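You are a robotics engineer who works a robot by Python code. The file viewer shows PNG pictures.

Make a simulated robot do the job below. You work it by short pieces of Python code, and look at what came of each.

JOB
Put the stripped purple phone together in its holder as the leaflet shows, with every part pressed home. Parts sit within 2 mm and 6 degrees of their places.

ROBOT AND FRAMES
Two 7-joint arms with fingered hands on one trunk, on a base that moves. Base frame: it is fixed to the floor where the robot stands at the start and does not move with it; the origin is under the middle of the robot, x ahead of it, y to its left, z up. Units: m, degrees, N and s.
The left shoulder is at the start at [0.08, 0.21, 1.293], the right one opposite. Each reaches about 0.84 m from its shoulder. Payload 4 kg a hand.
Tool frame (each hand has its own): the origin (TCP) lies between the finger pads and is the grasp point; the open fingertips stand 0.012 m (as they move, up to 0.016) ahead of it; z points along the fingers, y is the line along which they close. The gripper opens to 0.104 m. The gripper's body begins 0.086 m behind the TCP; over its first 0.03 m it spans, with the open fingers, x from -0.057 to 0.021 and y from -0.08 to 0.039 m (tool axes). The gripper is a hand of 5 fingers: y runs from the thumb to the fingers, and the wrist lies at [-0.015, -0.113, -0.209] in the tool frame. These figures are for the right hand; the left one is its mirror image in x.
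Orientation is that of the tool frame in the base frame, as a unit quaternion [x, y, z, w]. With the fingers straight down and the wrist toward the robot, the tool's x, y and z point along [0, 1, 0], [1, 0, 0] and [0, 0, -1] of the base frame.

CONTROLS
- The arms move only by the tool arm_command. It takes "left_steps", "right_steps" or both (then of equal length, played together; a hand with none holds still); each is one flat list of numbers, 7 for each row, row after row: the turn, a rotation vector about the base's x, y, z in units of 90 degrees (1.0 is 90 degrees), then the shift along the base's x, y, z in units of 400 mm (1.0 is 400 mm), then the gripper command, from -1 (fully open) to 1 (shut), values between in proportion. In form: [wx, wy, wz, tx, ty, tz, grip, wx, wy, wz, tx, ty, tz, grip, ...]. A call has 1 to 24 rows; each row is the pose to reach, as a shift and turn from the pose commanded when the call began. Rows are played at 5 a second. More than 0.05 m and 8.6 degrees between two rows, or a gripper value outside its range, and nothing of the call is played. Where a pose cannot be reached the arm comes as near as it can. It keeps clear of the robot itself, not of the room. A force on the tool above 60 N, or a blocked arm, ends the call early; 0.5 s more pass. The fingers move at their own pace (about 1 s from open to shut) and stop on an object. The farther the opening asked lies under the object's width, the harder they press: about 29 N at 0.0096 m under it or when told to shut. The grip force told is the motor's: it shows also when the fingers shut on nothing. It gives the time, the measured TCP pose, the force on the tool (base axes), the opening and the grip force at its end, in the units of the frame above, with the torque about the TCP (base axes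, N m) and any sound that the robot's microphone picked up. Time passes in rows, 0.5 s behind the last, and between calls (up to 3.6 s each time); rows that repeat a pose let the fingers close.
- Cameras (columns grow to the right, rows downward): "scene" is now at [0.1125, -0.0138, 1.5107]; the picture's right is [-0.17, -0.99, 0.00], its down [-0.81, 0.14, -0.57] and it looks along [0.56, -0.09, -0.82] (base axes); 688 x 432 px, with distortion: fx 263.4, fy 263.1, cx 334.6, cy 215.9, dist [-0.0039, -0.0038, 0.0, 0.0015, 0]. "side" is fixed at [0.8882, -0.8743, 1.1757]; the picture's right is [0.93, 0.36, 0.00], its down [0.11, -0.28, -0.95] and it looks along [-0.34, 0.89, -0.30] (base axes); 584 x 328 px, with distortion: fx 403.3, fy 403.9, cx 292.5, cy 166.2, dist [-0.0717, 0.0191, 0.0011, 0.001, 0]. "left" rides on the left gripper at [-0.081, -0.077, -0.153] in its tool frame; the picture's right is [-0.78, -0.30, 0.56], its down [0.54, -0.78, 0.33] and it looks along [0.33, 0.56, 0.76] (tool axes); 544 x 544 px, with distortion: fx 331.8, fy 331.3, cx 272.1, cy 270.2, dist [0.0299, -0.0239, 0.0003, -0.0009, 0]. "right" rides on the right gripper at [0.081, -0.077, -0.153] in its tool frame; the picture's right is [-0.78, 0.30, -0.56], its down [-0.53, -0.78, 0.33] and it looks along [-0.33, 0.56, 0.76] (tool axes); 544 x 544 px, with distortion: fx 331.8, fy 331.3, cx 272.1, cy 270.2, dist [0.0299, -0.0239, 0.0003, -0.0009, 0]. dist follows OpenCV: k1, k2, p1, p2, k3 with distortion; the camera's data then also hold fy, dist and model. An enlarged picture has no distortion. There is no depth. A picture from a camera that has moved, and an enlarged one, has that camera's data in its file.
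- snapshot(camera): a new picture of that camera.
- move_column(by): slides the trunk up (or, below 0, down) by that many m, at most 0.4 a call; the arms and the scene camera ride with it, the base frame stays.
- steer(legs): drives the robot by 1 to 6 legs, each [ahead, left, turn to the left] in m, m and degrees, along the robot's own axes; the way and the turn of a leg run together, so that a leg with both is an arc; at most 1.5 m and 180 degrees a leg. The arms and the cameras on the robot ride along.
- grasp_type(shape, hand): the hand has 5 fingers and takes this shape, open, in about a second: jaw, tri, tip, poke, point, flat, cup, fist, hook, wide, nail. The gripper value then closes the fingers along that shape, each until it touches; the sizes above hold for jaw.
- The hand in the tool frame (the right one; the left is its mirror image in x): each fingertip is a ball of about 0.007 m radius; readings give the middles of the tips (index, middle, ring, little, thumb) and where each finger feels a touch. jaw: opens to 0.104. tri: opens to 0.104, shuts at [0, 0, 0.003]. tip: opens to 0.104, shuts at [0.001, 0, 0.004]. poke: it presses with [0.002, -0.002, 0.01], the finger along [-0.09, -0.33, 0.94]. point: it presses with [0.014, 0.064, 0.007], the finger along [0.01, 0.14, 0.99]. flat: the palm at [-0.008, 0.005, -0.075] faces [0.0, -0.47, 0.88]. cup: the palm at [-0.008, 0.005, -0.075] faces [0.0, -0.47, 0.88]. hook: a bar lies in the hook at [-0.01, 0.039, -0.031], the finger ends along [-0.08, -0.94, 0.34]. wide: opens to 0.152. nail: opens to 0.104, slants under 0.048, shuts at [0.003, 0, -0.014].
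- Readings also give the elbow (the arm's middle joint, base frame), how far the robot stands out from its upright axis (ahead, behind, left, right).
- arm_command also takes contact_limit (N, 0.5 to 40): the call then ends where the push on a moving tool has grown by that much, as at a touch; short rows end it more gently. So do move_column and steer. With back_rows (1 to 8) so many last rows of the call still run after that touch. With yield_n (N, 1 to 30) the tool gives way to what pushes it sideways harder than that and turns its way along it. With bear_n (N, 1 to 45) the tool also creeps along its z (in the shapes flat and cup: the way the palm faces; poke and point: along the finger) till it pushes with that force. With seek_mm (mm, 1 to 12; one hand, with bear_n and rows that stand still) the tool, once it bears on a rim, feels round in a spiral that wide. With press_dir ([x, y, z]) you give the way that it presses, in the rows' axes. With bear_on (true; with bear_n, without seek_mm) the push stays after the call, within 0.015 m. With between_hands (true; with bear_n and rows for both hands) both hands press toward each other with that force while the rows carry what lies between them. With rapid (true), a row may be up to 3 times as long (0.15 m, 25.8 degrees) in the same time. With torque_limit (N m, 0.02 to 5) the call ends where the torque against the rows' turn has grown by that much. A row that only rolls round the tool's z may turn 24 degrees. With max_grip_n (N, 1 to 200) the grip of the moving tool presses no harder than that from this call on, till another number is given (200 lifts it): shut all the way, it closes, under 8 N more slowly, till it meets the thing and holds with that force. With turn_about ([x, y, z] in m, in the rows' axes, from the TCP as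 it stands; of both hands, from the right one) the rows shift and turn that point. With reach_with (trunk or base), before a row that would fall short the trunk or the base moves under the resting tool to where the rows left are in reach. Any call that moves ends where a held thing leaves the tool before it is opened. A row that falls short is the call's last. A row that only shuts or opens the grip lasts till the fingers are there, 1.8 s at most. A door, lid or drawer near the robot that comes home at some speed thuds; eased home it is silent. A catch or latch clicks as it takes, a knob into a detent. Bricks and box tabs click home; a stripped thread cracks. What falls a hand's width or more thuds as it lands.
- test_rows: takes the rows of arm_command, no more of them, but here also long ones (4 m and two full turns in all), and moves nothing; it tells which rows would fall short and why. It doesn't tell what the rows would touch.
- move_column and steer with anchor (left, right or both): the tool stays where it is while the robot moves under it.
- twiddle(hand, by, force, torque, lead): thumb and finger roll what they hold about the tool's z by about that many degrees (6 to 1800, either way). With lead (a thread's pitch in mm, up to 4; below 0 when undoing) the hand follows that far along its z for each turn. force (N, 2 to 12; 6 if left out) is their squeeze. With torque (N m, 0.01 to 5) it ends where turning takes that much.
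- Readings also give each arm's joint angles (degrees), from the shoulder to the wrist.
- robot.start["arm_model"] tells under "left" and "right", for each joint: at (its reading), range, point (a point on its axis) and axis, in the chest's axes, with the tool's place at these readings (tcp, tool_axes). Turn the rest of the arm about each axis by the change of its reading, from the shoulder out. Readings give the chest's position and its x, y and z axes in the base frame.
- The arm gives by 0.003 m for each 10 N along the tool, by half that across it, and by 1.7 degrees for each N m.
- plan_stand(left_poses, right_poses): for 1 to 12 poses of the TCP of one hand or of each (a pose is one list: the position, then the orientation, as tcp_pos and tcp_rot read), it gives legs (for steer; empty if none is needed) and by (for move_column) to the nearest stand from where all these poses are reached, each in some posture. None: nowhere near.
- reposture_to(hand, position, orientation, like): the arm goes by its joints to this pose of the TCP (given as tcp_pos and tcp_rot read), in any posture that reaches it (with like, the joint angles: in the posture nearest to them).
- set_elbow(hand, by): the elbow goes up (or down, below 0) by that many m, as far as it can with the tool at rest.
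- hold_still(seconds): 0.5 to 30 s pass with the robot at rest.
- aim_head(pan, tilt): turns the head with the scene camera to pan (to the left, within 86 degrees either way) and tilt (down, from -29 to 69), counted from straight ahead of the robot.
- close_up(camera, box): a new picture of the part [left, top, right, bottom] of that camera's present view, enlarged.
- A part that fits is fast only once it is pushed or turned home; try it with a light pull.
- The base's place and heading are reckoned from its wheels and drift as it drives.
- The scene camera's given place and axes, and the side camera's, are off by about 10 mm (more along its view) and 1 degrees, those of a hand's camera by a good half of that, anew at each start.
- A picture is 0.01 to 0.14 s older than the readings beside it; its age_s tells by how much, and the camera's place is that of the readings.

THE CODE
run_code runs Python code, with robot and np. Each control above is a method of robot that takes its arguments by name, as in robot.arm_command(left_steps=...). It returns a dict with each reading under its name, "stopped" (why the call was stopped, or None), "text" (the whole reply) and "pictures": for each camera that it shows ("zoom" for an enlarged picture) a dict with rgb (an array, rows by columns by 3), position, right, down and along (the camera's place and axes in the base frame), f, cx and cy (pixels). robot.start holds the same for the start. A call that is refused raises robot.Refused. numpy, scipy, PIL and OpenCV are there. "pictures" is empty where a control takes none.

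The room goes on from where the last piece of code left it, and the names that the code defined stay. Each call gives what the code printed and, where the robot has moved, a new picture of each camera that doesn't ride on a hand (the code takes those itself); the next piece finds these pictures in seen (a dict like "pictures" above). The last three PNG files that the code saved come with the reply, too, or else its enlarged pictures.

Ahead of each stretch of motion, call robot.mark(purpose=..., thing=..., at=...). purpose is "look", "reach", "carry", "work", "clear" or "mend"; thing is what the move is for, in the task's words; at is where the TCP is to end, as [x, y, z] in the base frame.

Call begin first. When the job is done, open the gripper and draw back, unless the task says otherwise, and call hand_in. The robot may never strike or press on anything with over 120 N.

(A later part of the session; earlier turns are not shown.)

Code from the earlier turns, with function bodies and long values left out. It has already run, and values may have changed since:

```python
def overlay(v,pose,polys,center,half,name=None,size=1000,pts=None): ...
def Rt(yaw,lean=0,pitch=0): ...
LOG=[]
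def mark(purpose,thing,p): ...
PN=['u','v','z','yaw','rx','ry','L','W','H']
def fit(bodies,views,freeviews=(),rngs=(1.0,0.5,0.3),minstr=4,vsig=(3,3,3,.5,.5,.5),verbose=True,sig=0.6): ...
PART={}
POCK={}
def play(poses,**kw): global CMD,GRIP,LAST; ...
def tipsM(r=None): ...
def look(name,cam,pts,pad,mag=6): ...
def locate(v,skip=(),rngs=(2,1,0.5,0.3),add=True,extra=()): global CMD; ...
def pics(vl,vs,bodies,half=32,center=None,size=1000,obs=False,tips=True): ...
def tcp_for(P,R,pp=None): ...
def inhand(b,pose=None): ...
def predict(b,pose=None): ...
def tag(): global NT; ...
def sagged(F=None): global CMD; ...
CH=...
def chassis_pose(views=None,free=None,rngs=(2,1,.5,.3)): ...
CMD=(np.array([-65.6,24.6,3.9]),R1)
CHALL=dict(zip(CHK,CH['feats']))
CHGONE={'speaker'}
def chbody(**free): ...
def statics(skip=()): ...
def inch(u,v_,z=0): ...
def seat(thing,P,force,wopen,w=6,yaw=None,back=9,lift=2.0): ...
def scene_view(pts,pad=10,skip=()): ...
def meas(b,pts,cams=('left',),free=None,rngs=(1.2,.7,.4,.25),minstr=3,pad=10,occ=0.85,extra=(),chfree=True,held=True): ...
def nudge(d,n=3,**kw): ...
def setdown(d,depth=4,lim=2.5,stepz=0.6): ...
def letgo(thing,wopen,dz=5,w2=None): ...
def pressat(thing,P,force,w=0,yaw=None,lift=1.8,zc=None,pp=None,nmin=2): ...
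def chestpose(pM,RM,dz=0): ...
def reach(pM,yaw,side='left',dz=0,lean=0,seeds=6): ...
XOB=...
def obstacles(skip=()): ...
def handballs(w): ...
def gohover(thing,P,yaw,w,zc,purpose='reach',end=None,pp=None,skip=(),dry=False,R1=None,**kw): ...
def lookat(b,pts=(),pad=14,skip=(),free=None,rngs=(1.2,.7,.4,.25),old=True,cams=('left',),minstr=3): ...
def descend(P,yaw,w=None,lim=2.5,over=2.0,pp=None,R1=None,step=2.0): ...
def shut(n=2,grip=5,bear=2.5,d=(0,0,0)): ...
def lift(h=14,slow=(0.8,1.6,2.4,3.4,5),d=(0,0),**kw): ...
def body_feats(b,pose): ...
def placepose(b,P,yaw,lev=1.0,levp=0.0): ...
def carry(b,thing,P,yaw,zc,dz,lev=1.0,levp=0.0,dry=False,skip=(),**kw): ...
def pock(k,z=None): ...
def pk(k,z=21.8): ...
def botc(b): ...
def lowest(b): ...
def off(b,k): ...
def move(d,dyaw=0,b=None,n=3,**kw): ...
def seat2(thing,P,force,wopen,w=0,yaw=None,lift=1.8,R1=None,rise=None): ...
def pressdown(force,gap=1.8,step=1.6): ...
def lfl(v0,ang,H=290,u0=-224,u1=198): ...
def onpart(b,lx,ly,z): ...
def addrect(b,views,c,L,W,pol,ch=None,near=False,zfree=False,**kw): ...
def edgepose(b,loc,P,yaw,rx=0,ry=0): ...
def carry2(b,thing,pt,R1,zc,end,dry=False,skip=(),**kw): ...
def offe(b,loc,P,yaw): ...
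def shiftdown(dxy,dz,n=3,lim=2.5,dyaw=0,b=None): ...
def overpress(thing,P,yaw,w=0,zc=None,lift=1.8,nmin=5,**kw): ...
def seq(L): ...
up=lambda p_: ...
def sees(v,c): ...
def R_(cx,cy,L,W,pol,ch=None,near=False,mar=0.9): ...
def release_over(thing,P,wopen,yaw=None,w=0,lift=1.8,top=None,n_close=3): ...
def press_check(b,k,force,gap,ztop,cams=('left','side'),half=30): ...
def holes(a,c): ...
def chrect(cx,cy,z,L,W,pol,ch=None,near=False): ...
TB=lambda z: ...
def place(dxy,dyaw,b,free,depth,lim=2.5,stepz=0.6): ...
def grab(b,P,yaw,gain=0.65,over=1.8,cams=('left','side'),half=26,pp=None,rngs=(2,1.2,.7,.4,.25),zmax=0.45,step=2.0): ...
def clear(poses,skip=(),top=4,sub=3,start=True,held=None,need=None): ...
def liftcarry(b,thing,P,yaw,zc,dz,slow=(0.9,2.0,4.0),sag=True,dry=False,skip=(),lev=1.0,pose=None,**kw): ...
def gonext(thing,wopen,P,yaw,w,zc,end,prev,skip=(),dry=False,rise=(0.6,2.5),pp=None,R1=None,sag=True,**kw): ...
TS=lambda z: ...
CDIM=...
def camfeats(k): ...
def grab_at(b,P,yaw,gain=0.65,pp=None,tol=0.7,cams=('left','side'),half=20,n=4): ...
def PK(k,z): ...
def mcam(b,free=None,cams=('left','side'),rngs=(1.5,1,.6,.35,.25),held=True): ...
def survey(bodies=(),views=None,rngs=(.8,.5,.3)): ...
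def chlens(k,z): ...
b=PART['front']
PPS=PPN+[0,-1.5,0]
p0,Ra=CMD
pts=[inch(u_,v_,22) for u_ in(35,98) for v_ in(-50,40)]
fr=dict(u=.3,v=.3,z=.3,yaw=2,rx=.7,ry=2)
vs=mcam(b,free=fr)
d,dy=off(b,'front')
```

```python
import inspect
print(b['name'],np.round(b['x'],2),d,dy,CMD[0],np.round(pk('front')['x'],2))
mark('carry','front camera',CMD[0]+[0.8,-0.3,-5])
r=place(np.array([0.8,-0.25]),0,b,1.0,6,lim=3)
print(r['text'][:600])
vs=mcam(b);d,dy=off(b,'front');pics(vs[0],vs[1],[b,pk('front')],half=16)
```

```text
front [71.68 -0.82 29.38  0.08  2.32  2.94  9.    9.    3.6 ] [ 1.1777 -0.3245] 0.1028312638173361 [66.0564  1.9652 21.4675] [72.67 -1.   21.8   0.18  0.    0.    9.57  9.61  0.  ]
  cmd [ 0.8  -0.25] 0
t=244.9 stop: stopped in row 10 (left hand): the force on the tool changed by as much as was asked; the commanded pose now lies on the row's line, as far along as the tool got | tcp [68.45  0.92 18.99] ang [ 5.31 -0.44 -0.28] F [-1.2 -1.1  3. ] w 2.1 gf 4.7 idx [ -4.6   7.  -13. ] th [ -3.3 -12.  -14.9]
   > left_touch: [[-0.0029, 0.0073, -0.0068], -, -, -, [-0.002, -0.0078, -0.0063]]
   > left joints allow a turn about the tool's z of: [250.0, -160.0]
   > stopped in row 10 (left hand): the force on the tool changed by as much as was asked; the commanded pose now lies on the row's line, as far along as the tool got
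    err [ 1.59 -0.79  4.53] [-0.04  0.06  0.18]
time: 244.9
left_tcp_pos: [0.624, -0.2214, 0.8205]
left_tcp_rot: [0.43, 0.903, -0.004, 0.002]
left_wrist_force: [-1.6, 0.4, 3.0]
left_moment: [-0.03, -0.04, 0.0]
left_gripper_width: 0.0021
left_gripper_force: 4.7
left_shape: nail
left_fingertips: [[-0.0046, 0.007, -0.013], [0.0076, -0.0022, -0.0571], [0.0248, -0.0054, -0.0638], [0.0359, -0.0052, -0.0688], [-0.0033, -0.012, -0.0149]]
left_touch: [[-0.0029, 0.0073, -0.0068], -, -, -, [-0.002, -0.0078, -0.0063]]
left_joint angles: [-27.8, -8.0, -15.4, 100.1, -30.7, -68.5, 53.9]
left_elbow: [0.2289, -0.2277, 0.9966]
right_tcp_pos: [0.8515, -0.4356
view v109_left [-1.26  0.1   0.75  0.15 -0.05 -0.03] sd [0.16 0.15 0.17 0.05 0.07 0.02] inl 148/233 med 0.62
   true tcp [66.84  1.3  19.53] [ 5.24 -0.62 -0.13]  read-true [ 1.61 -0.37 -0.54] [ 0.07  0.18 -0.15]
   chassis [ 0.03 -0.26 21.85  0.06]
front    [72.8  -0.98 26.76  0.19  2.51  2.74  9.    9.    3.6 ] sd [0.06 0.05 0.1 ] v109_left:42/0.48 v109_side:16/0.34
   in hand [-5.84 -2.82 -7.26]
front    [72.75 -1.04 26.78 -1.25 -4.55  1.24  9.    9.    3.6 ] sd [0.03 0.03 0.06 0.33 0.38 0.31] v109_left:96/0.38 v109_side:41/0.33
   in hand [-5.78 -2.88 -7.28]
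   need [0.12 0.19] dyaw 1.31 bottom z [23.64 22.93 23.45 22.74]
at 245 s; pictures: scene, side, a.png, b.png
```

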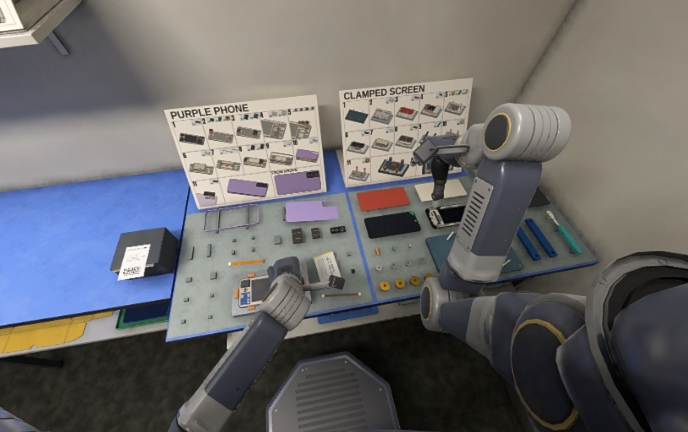

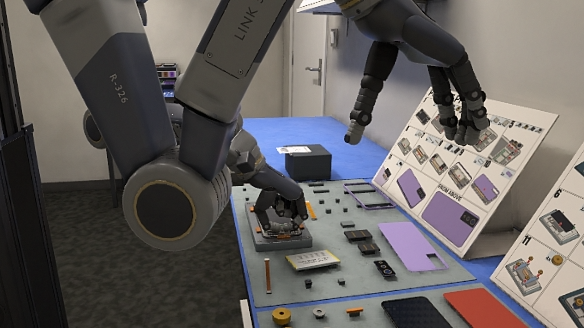

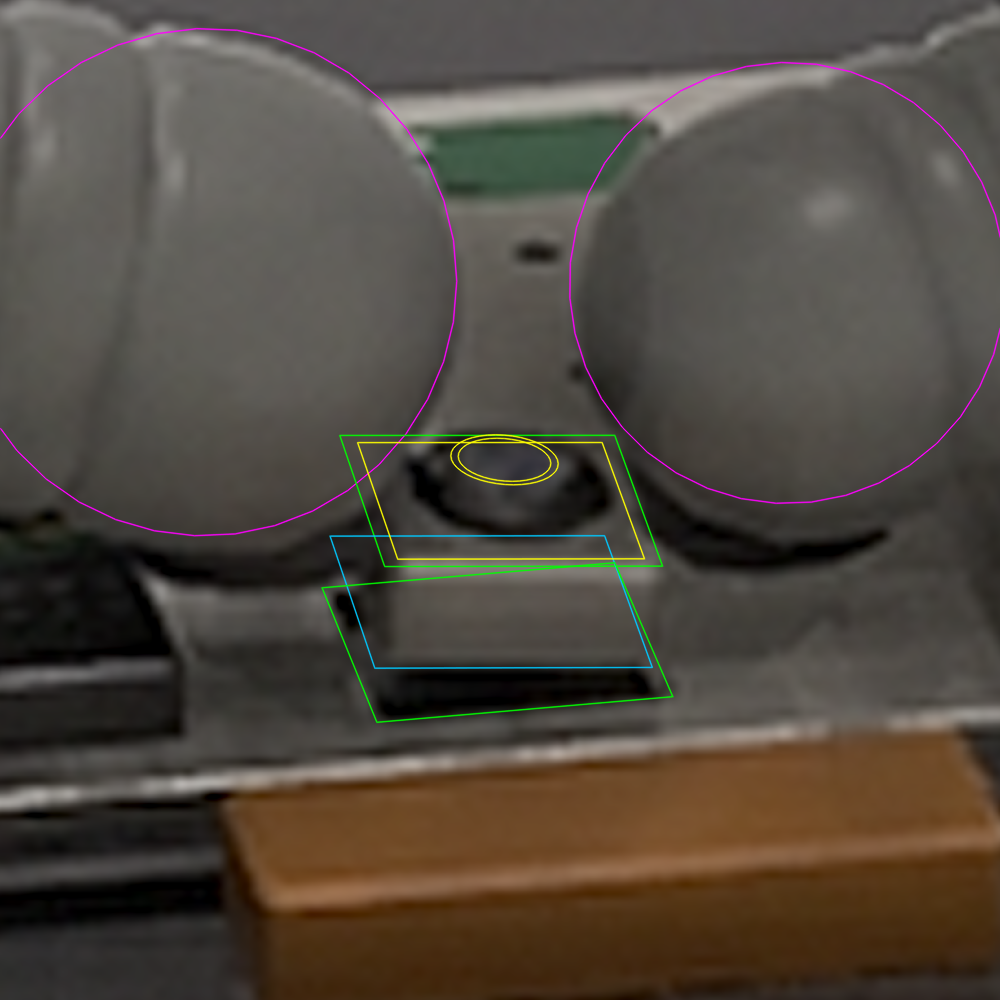

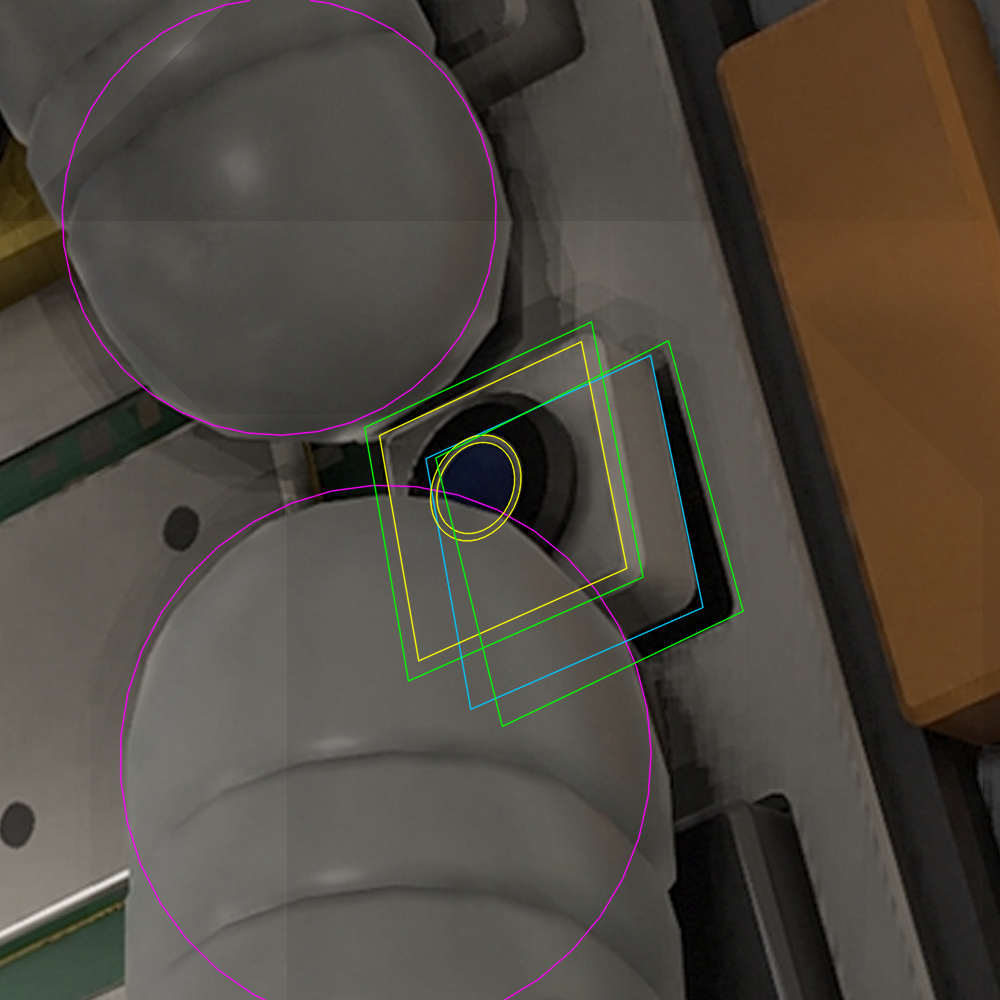

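```python
print(CDIM)
for k in POCK: print(k,np.round(POCK[k]['x'],2))
for k,o in XOB.items(): print(k,np.round(o,1))
for L_ in LOG[-9:]:
    r_=L_[1];print(r_['time'],r_['left_touch'],r_['left_wrist_force'],r_['left_gripper_width'],r_.get('stopped') and r_['stopped'][:30], 'snap' in r_['text'])
overlay(vs[0],vs[0]['pose'],[],np.array([68,6,25.]),28,'a.png',1200,None)
overlay(vs[1],vs[1]['pose'],[],np.array([70,6,25.]),28,'b.png',1200,None)
```

```text
{'cam1': (16, 4.6, 6.1, 5.37, 0.0), 'cam2': (12, 4.6, 6.05, 3.98, 7.0), 'front': (9, 3.6, 5.05, 2.97, 7.0), 'cam3': (10, 4.1, 5.6, 3.2, 7.0)}
speaker [-64.99  22.52  21.8    0.     0.     0.    24.62  19.65   0.  ]
motor [-64.98   6.01  21.8    0.     0.     0.    10.51  10.55   0.  ]
sub [-65.   -16.5   21.8    0.     0.     0.    24.63  31.66   0.  ]
battery [-8.5   0.02 21.8   0.    0.    0.   82.61 58.68  0.  ]
cam3 [40.48 23.04 21.8   0.    0.    0.   10.62 10.65  0.  ]
cam2 [52.99 23.05 21.8   0.    0.    0.   12.62 12.67  0.  ]
cam1 [69.45 23.07 21.8   0.    0.    0.   16.57 16.64  0.  ]
main [ 50.95 -10.94  21.8    0.     0.     0.    30.58  44.63   0.  ]
front [72.76 -0.95 21.8   0.    0.    0.    9.57  9.61  0.  ]
ear [ 72.75 -19.96  21.8    0.     0.     0.     9.56  16.58   0.  ]
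rim [ -0.     0.    21.8    0.     0.     0.   160.63  72.66   0.  ]
frameN [-112.   212.     0.   165.     3.     4.    13.5]
frameF [-112.   288.     0.   165.     3.     4.    13.5]
frameL [-193.   250.     0.     3.    79.     4.    13.5]
frameR [-31.  250.    0.    3.   79.    4.   13.5]
barL [-158  250    0    8   92    0    6]
barR [-68 250   0   8  92   0   6]
plate [  0.    0.    0.  199.  107.    0.   17.9]
chassis [  0.    0.    0.  163.   75.    0.   21.8]
s1 [-50.   43.    0.   18.    8.    0.   22.4]
s2 [50.  43.   0.  18.   8.   0.  22.4]
s3 [-50.  -43.    0.   18.    8.    0.   22.4]
s4 [ 50.  -43.    0.   18.    8.    0.   22.4]
s5 [-87.    0.    0.    8.   24.    0.   22.4]
s6 [87.   0.   0.   8.  24.   0.  22.4]
speakerP [-65.4  22.5   0.   24.   19.    0.   25. ]
motorP [-65.4   6.    0.   10.   10.    0.   24. ]
battery [152  35 -80  82  58   0  12]
covB [ 83.  150.    0.   32.   50.    0.   11.6]
covS [140.  150.    0.   25.   35.    0.   11.6]
glass [205.  150.    0.   46.   22.    0.    9.5]
back [138 236  -6 160  73   0  10]
printer [-332  151    0  120  107    0   71]
cabO [-67.   93.   -3.5 103.   12.    0.    2.5]
cabB [175.  -46.   -6.  103.    8.    0.    2.5]
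restM [-157   13    0    7    7    0    8]
earP [ 72.8 -19.7   0.    8.8  15.8   0.   23.7]
leaf0 [-15 352   0 420 100   0  15]
leaf1 [-15 360   0 420 100   0  30]
leaf2 [-15 369   0 420 100   0  60]
leaf3 [-15 386   0 420 100   0 120]
subP [-64.5 -16.1   0.   24.   31.    0.   22.3]
usb [-73.   -8.6   0.    7.    9.    0.   25.4]
mainP [ 51.4 -11.    0.   30.   44.    0.   22.6]
shBP [ 55.5 -19.8   0.   18.   22.    0.   24.6]
shSP [55.2  1.3  0.  18.  14.   0.  24.4]
rest_cam2 [-222.   -42.1    0.     8.     8.     0.     7. ]
rest_front [-157.  -42.    0.    8.    8.    0.    7.]
rest_cam3 [222.9  13.    0.    8.    8.    0.    7. ]
cam1P [69.1 23.3  0.  16.  16.   0.  25.3]
cam1L [69.1 23.3  0.  11.  11.   0.  26.8]
cam2P [52.6 23.2  0.  12.  12.   0.  25.3]
cam2L [52.6 23.2  0.   8.5  8.5  0.  26.8]
225.6 [[0.0001, 0.0043, -0.007], None, None, None, [0.0006, -0.0083, -0.0075]] [-0.3, 0.0, 1.1] 0.0054 None False
229.2 [[0.0014, 0.0045, -0.0065], None, None, None, [0.0018, -0.0074, -0.0069]] [-0.4, -0.2, -0.2] 0.0054 None False
232.5 [[0.0009, 0.0038, -0.0069], None, None, None, [0.0008, -0.0081, -0.008]] [0.9, -1.8, -0.2] 0.0057 stopped in row 13 (left hand): True
Traceback (most recent call last):
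  File "code154", line 5, in <module>
    r_=L_[1];print(r_['time'],r_['left_touch'],r_['left_wrist_force'],r_['left_gripper_width'],r_.get('stopped') and r_['stopped'][:30], 'snap' in r_['text'])
                              ~~^^^^^^^^^^^^^^
KeyError: 'left_touch'
at 245 s; pictures: none, as the robot has not moved
```

```python
for L_ in LOG[-9:]:
    r_=L_[1];print(r_['time'],r_.get('left_touch'),r_['left_wrist_force'],r_['left_gripper_width'],r_.get('stopped') and r_['stopped'][:30], 'snap' in r_['text'])
vl=look(tag()+'_left','left',[np.array([60,-20,22.]),np.array([80,35,22.]),np.array([45,30,22.]),np.array([66,20,45.])],8)
vsd=look(tag()+'_side','side',[np.array([60,-20,22.]),np.array([80,35,22.]),np.array([45,30,22.]),np.array([66,20,45.])],8)
overlay(vl,vs[0]['pose'],[],np.array([68,8,25.]),32,'a.png',1200,None)
overlay(vsd,vs[1]['pose'],[],np.array([70,8,27.]),32,'b.png',1200,None)
```

```text
225.6 [[0.0001, 0.0043, -0.007], None, None, None, [0.0006, -0.0083, -0.0075]] [-0.3, 0.0, 1.1] 0.0054 None False
229.2 [[0.0014, 0.0045, -0.0065], None, None, None, [0.0018, -0.0074, -0.0069]] [-0.4, -0.2, -0.2] 0.0054 None False
232.5 [[0.0009, 0.0038, -0.0069], None, None, None, [0.0008, -0.0081, -0.008]] [0.9, -1.8, -0.2] 0.0057 stopped in row 13 (left hand): True
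236.0 None [0.6, 0.9, 0.2] 0.0124 None False
237.2 None [-0.6, 1.0, 0.0] 0.0124 None False
238.5 [[-0.0025, 0.0021, -0.0083], None, None, None, [-0.0029, -0.0065, -0.0078]] [0.9, 0.1, 0.1] 0.0038 None False
239.6 [[-0.0018, 0.0018, -0.0076], None, None, None, [-0.0016, -0.007, -0.0061]] [0.5, 0.6, 0.5] 0.003 None False
242.4 [[-0.0022, 0.0016, -0.0081], None, None, None, [-0.0011, -0.0077, -0.0064]] [-0.3, -0.3, 0.2] 0.003 None False
244.9 [[-0.0029, 0.0073, -0.0068], None, None, None, [-0.002, -0.0078, -0.0063]] [-1.6, 0.4, 3.0] 0.0021 stopped in row 10 (left hand): False
at 245 s; pictures: a.png, b.png
```

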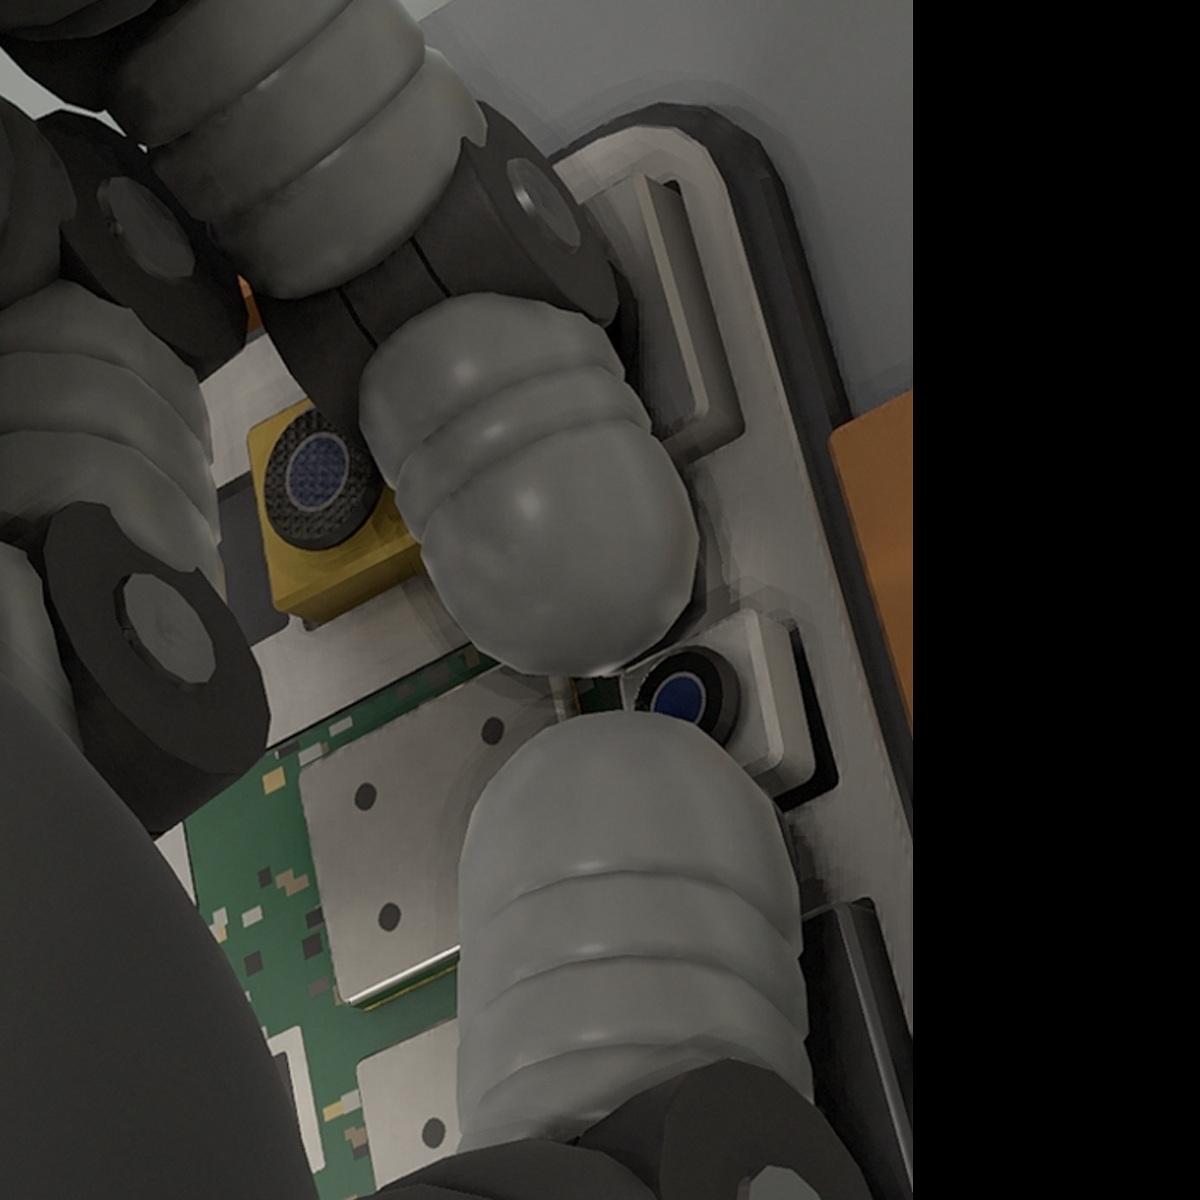

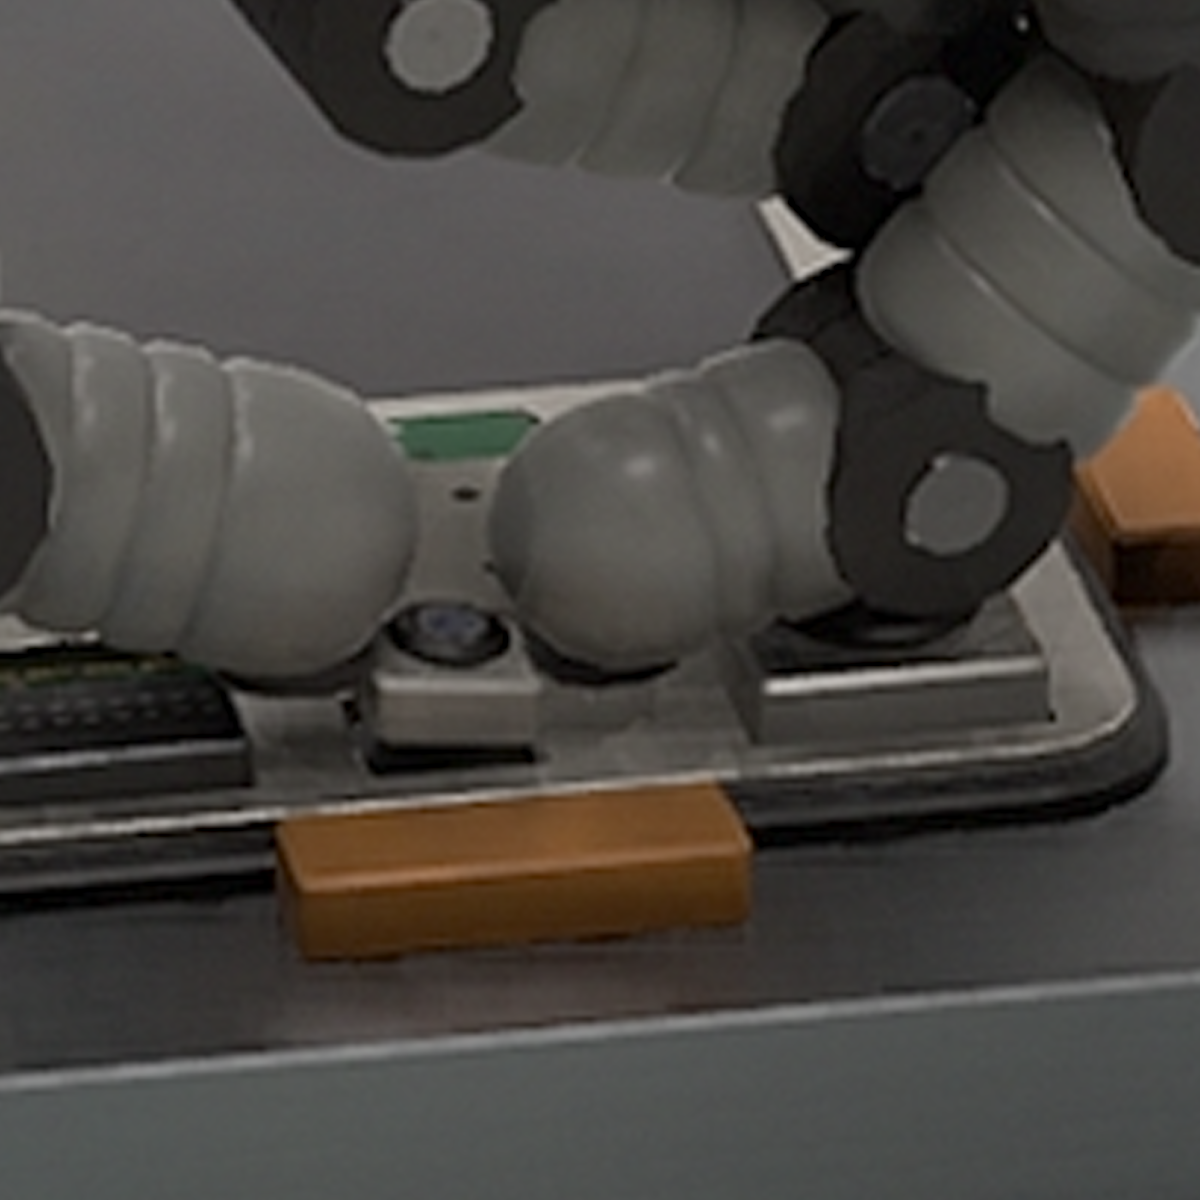

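```python
r=release_over('front camera',[72.6,-1.0,27.1],7,yaw=-15,w=0,lift=1.8,n_close=4)
b['x'][2]=25.6;b['x'][3:6]=[0,0,0]
vs=mcam(b,held=False);d,dy=off(b,'front');pics(vs[0],vs[1],[b,pk('front')],half=18)
print('nails',CMD[0]+CMD[1]@np.array([-3,-2.3,-6.3]))
```

```text
t=247.4 stop: None | tcp [71.03  1.72 23.2 ] ang [-15.28   0.47  -0.45] F [ 0.2 -0.6 -0.4] w 0.2 gf 5.0 idx [ -4.6   3.7 -14.1] th [ -2.7  -7.  -16.5]
   > left joints allow a turn about the tool's z of: [230.0, -90.0]
    err [ 0.73 -0.28  0.6 ] [-0.31  0.57 -0.28]
view v112_left [-1.95 -0.43 -1.54  0.49 -0.43 -0.02] sd [0.22 0.13 0.15 0.05 0.07 0.03] inl 176/299 med 0.75
   true tcp [70.23  2.95 21.74] [-15.36   0.17   0.18]  read-true [ 0.8  -1.23  1.46] [ 0.08  0.29 -0.63]
   chassis [ 0.48  0.22 21.85  0.06]
front    [74.15 -1.74 25.37  0.    0.    0.    9.    9.    3.6 ] sd [0.14 0.23 0.38] v112_left:10/0.71
front    [74.09 -2.04 25.49  0.38 -1.91 -4.07  9.    9.    3.6 ] sd [0.03 0.07 0.08 0.47 1.02 0.56] v112_left:33/0.47 v112_side:16/0.25
   need [-1.1  1.5] dyaw -0.32 bottom z [21.73 21.43 22.37 22.07]
nails [73.2272 -0.3041 28.9384]
at 247 s; pictures: scene, side, a.png, b.png
```

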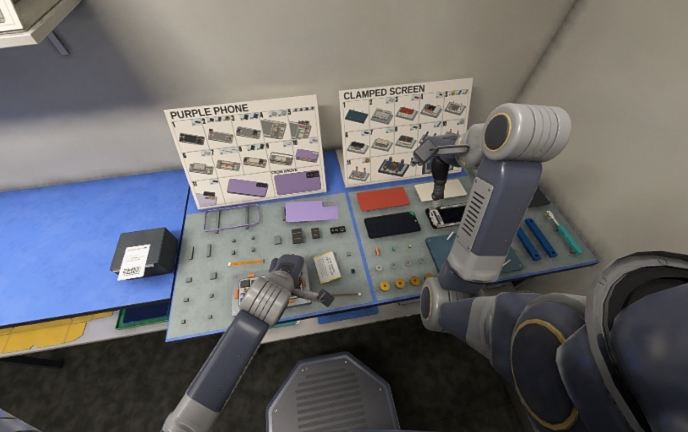

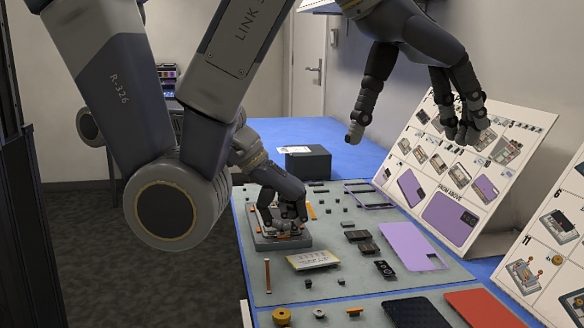

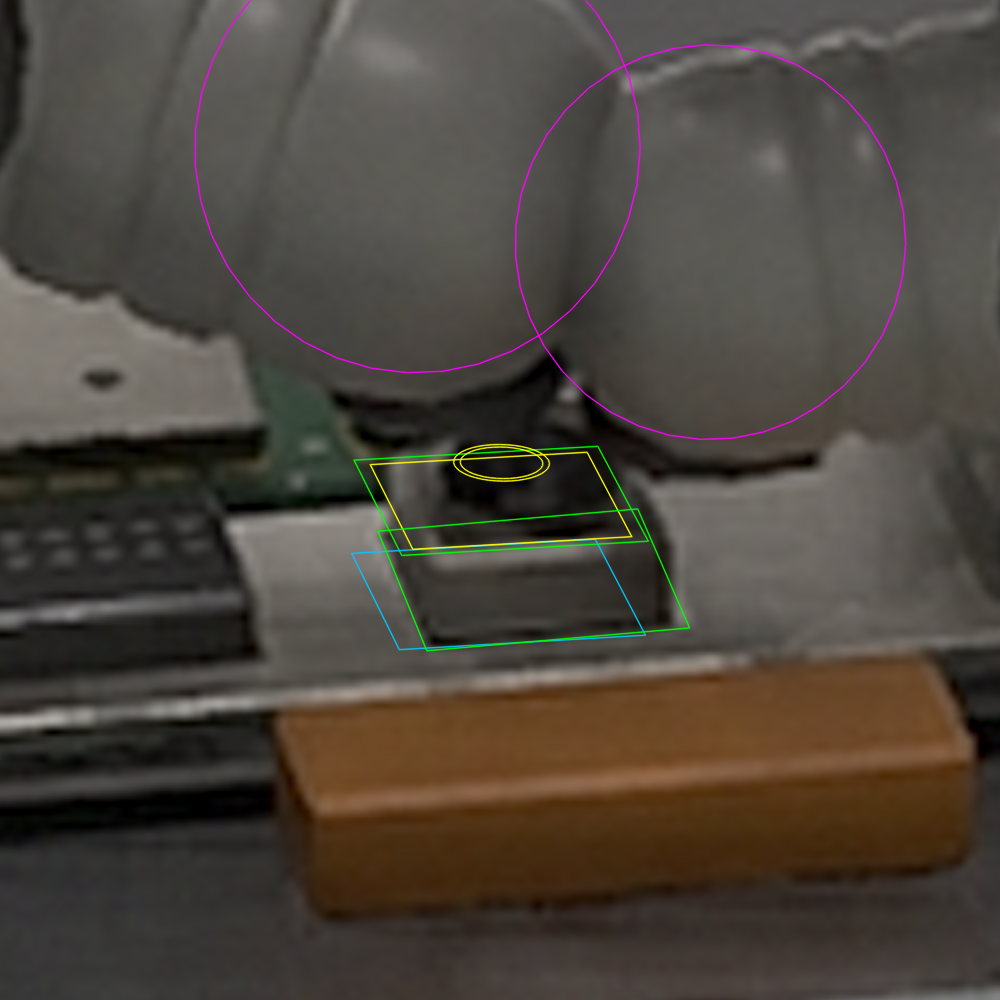

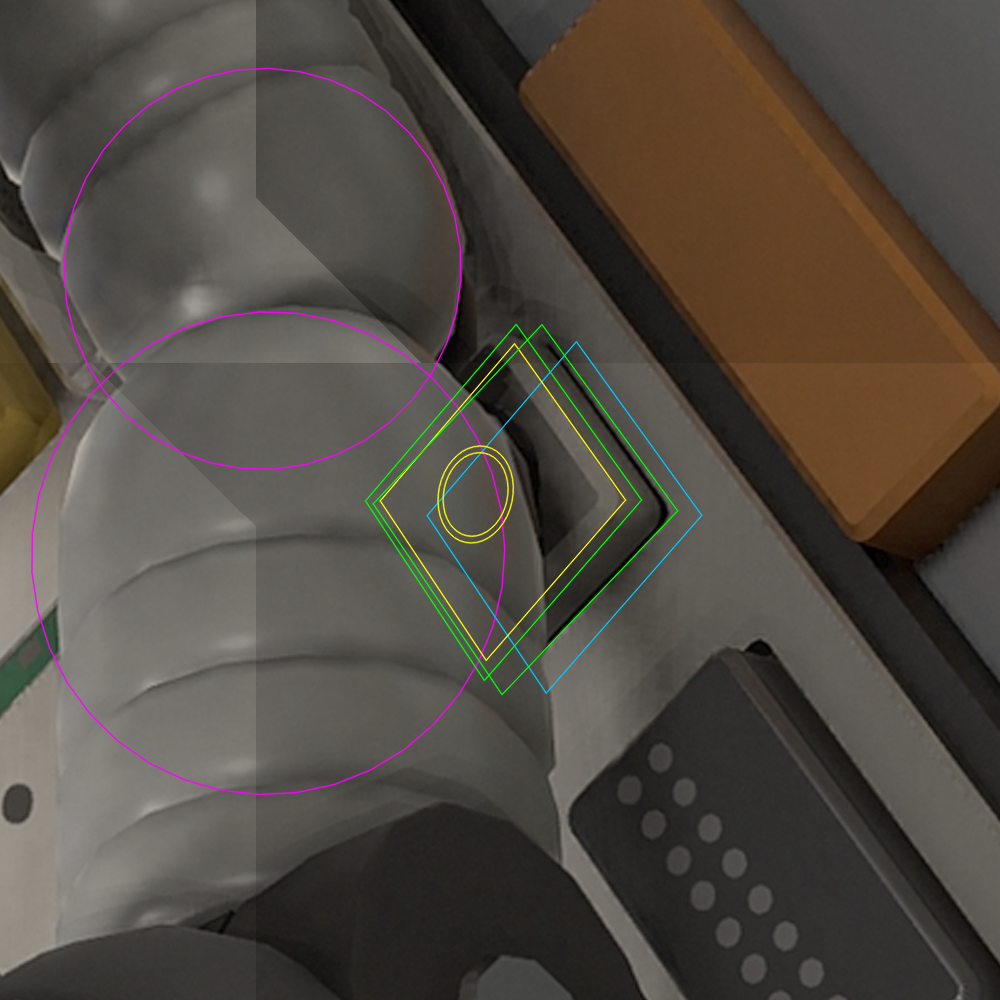

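```python
mark('work','front camera',CMD[0]-[0,0,3.2])
r=pressdown(7,gap=1.8)
print([l for l in r['text'].split('\n') if 'heard' in l or 'snap' in l])
t=tipsM();vl=look(tag()+'_left','left',[t[0],t[4],b['x'][:3]]+list(pts),12);vsd=look(tag()+'_side','side',[t[0],t[4],b['x'][:3]],14)
x_=np.array(pk('front')['x']);b['x'][:6]=[x_[0],x_[1],24.2,x_[3],0,0]
locate(vl,skip=['front']);pics(vl,vsd,[b],half=18)
```

```text
t=249.4 stop: stopped in row 5 (left hand): the force on the tool changed by as much as was asked; the commanded pose now lies on the row's line, as far along as the tool got | tcp [70.11  0.89 18.4 ] ang [-15.22   0.41  -0.13] F [-0.2  0.1  1.4] w 0.2 gf 5.2 idx [ -4.6   3.7 -14.1] th [ -2.7  -7.  -16.5]
   > left joints allow a turn about the tool's z of: [230.0, -180.0]
   > heard: snap
   > stopped in row 5 (left hand): the force on the tool changed by as much as was asked; the commanded pose now lies on the row's line, as far along as the tool got
    err [-0.8  -1.82  3.74] [-0.04  0.09  0.24]
['heard: snap']
view v113_left [ 1.04  0.07 -0.64  0.24  0.17 -0.03] sd [0.19 0.11 0.13 0.04 0.06 0.03] inl 195/311 med 0.63
   true tcp [71.28  2.1  18.03] [-15.21   0.61   0.04]  read-true [-1.17 -1.2   0.37] [-0.01 -0.2  -0.16]
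at 249 s; pictures: scene, side, a.png, b.png
```

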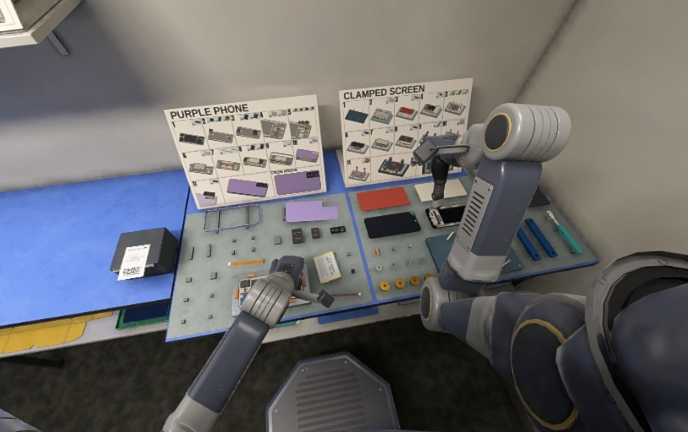

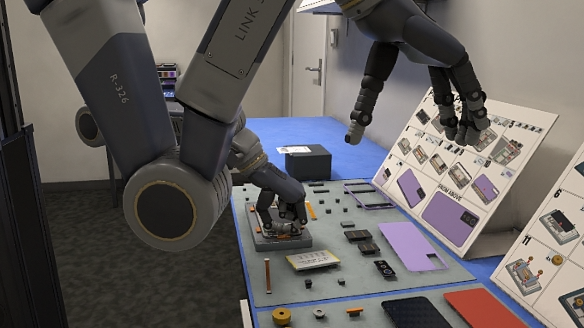

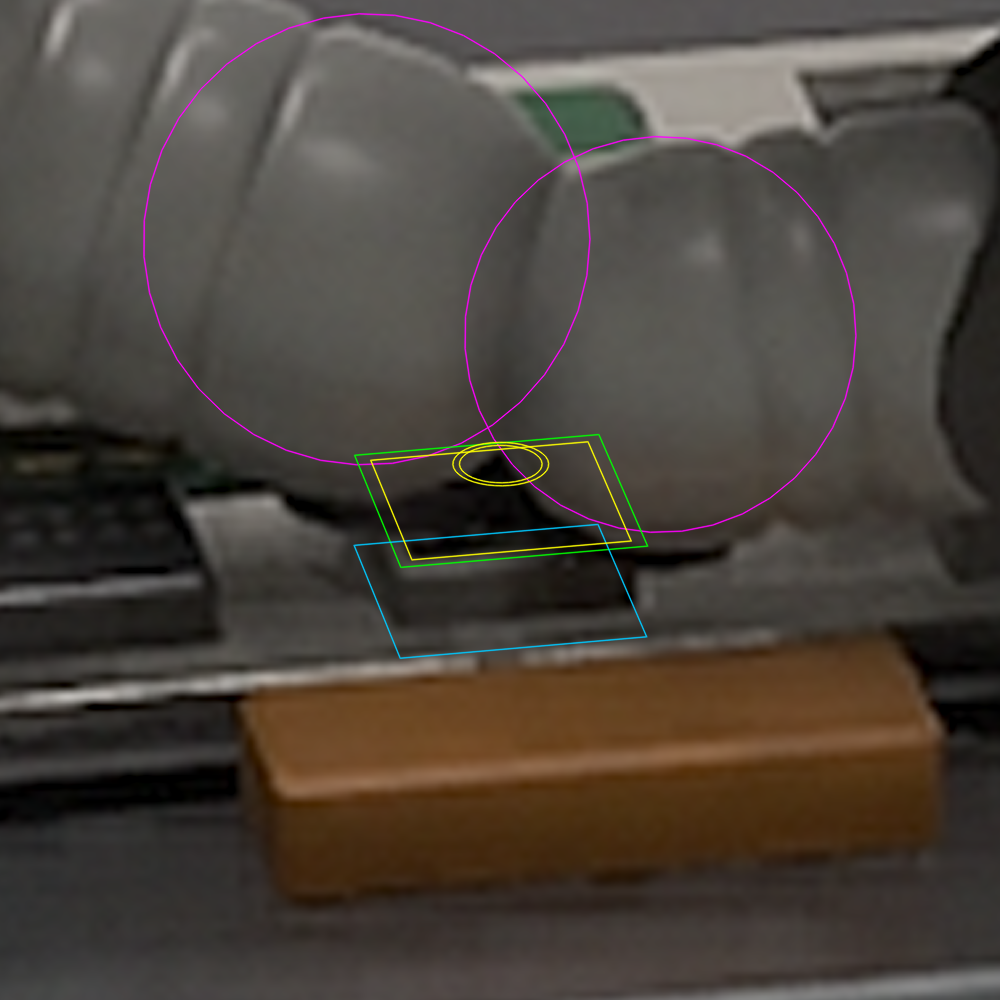

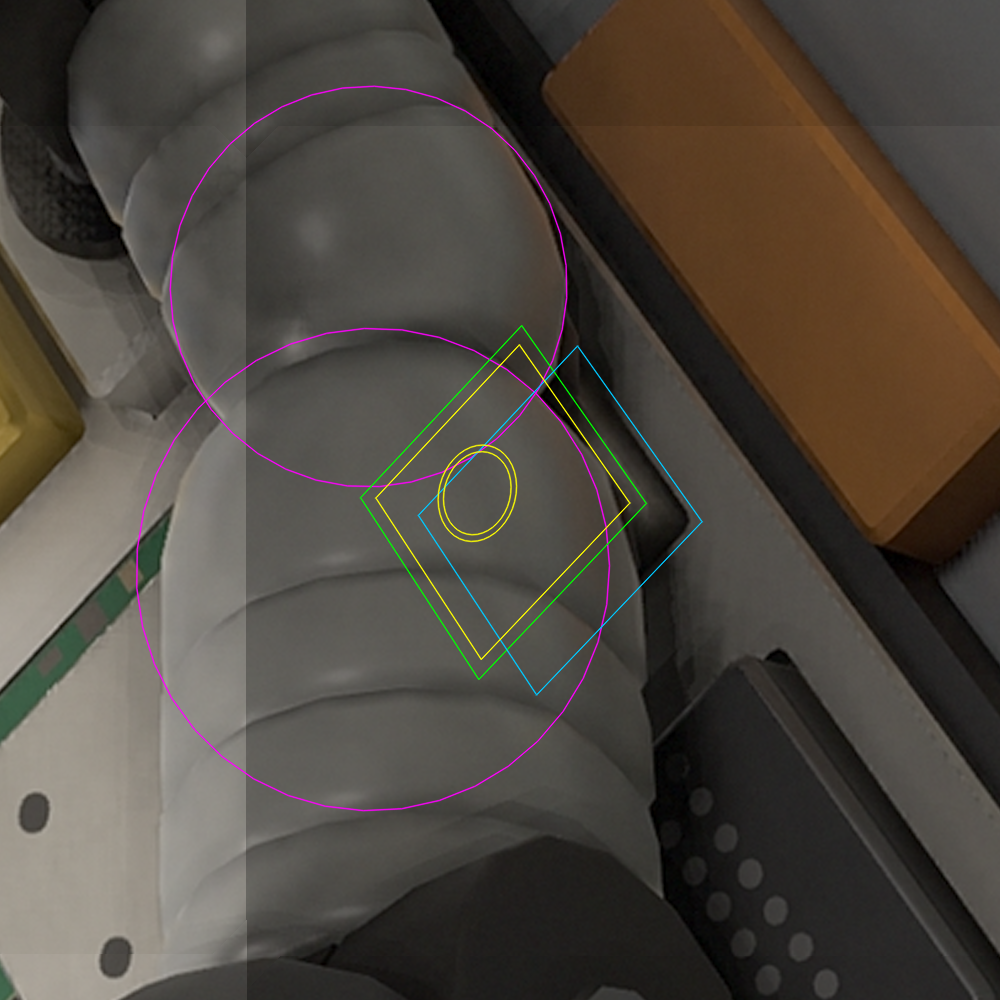

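```python
CHGONE.add('front');x_=pk('front')['x'];XOB['frontP']=(x_[0],x_[1],0,9,9,0,24.3);XOB['frontL']=(x_[0],x_[1],0,6,6,0,25.8)
b=PART['cam3'];print(np.round(b['x'],2),b['feats'][0]);print([k for k in CHALL if k not in CHGONE])
print(np.round(np.array(pts),1))
x=np.array(b['x'])
ps_=gonext('small black camera',0,[x[0],x[1],x[2]+6],x[3]%90 if x[3]%90<45 else x[3]%90-90,13.2,45,[x[0],x[1],x[2]-1.5],'front camera',dry=True,pp=PPS,rise=(2.5,))
print(np.round([p[0] for p in ps_],1))
```

```text
[222.91  13.    11.1    0.     0.     0.    10.    10.     4.1 ] ('circ', {'D': 3.2, 'c': [0, 0, 1.5320766335739275], 'pol': 1, 'ch': [-0.7, -0.3, 1], 'n': 32})
['battery', 'cam3', 'rim', 'cMn', 'cMni', 'cMw', 'cMwi', 'cSn', 'cSni', 'cSw', 'cSwi', 'hB0', 'hB1', 'hB2', 'hB3', 'hS0', 'hS1', 'hS2', 'hS3']
[[ 34.8 -50.1  22. ]
 [ 34.5  39.9  22. ]
 [ 97.8 -49.9  22. ]
 [ 97.5  40.1  22. ]]
  clear: cam3 9.0(thumb@6.0), rest_cam3 13.0(idx@6.0), pK 23.9(idx@6.0), frontL 24.8(thumb@0.0), frontP 26.0(thumb@0.0)  n=7
every row is in reach
left fingertips at the last pose, as now bent (base frame): [[0.724, -0.34, 0.826], [0.711, -0.333, 0.869], [0.7, -0.321, 0.876], [0.693, -0.312, 0.881], [0.714, -0.346, 0.828]]
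[[ 71.3   2.1  29.3]
 [ 81.2   2.9  43.3]
 [109.    5.2  45. ]
 [143.1   8.1  45. ]
 [177.2  10.9  42.7]
 [207.2  13.4  30.9]
 [219.9  14.5  16.9]
 [220.3  14.5  10.8]]
at 249 s; pictures: scene, side
```

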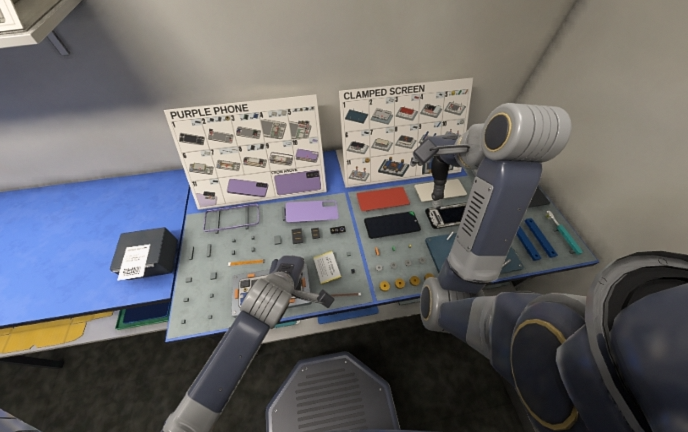

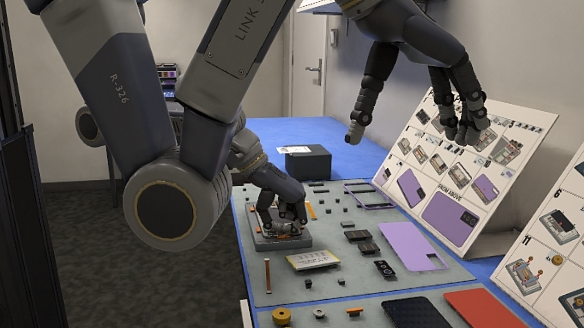

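```python
print(PN)
P4=[np.array([u,v_,z]) for u in(110,240) for v_ in(-15,85) for z in(0,12)]
vsd=look(tag()+'_side','side',P4,5);vsc=scene_view(P4,6)
overlay(vsd,vsd['pose'],[],np.array([160,35,8.]),70,'a.png',1300,None)
overlay(vsc,vsc['pose'],[],np.array([170,35,8.]),75,'b.png',1300,None)
```

```text
['u', 'v', 'z', 'yaw', 'rx', 'ry', 'L', 'W', 'H']
view v116_scene [-0.92 -1.14 -0.22 -0.03  0.03 -0.1 ] sd [0.51 0.51 0.39 0.05 0.04 0.02] inl 262/284 med 0.22
at 249 s; pictures: a.png, b.png
```

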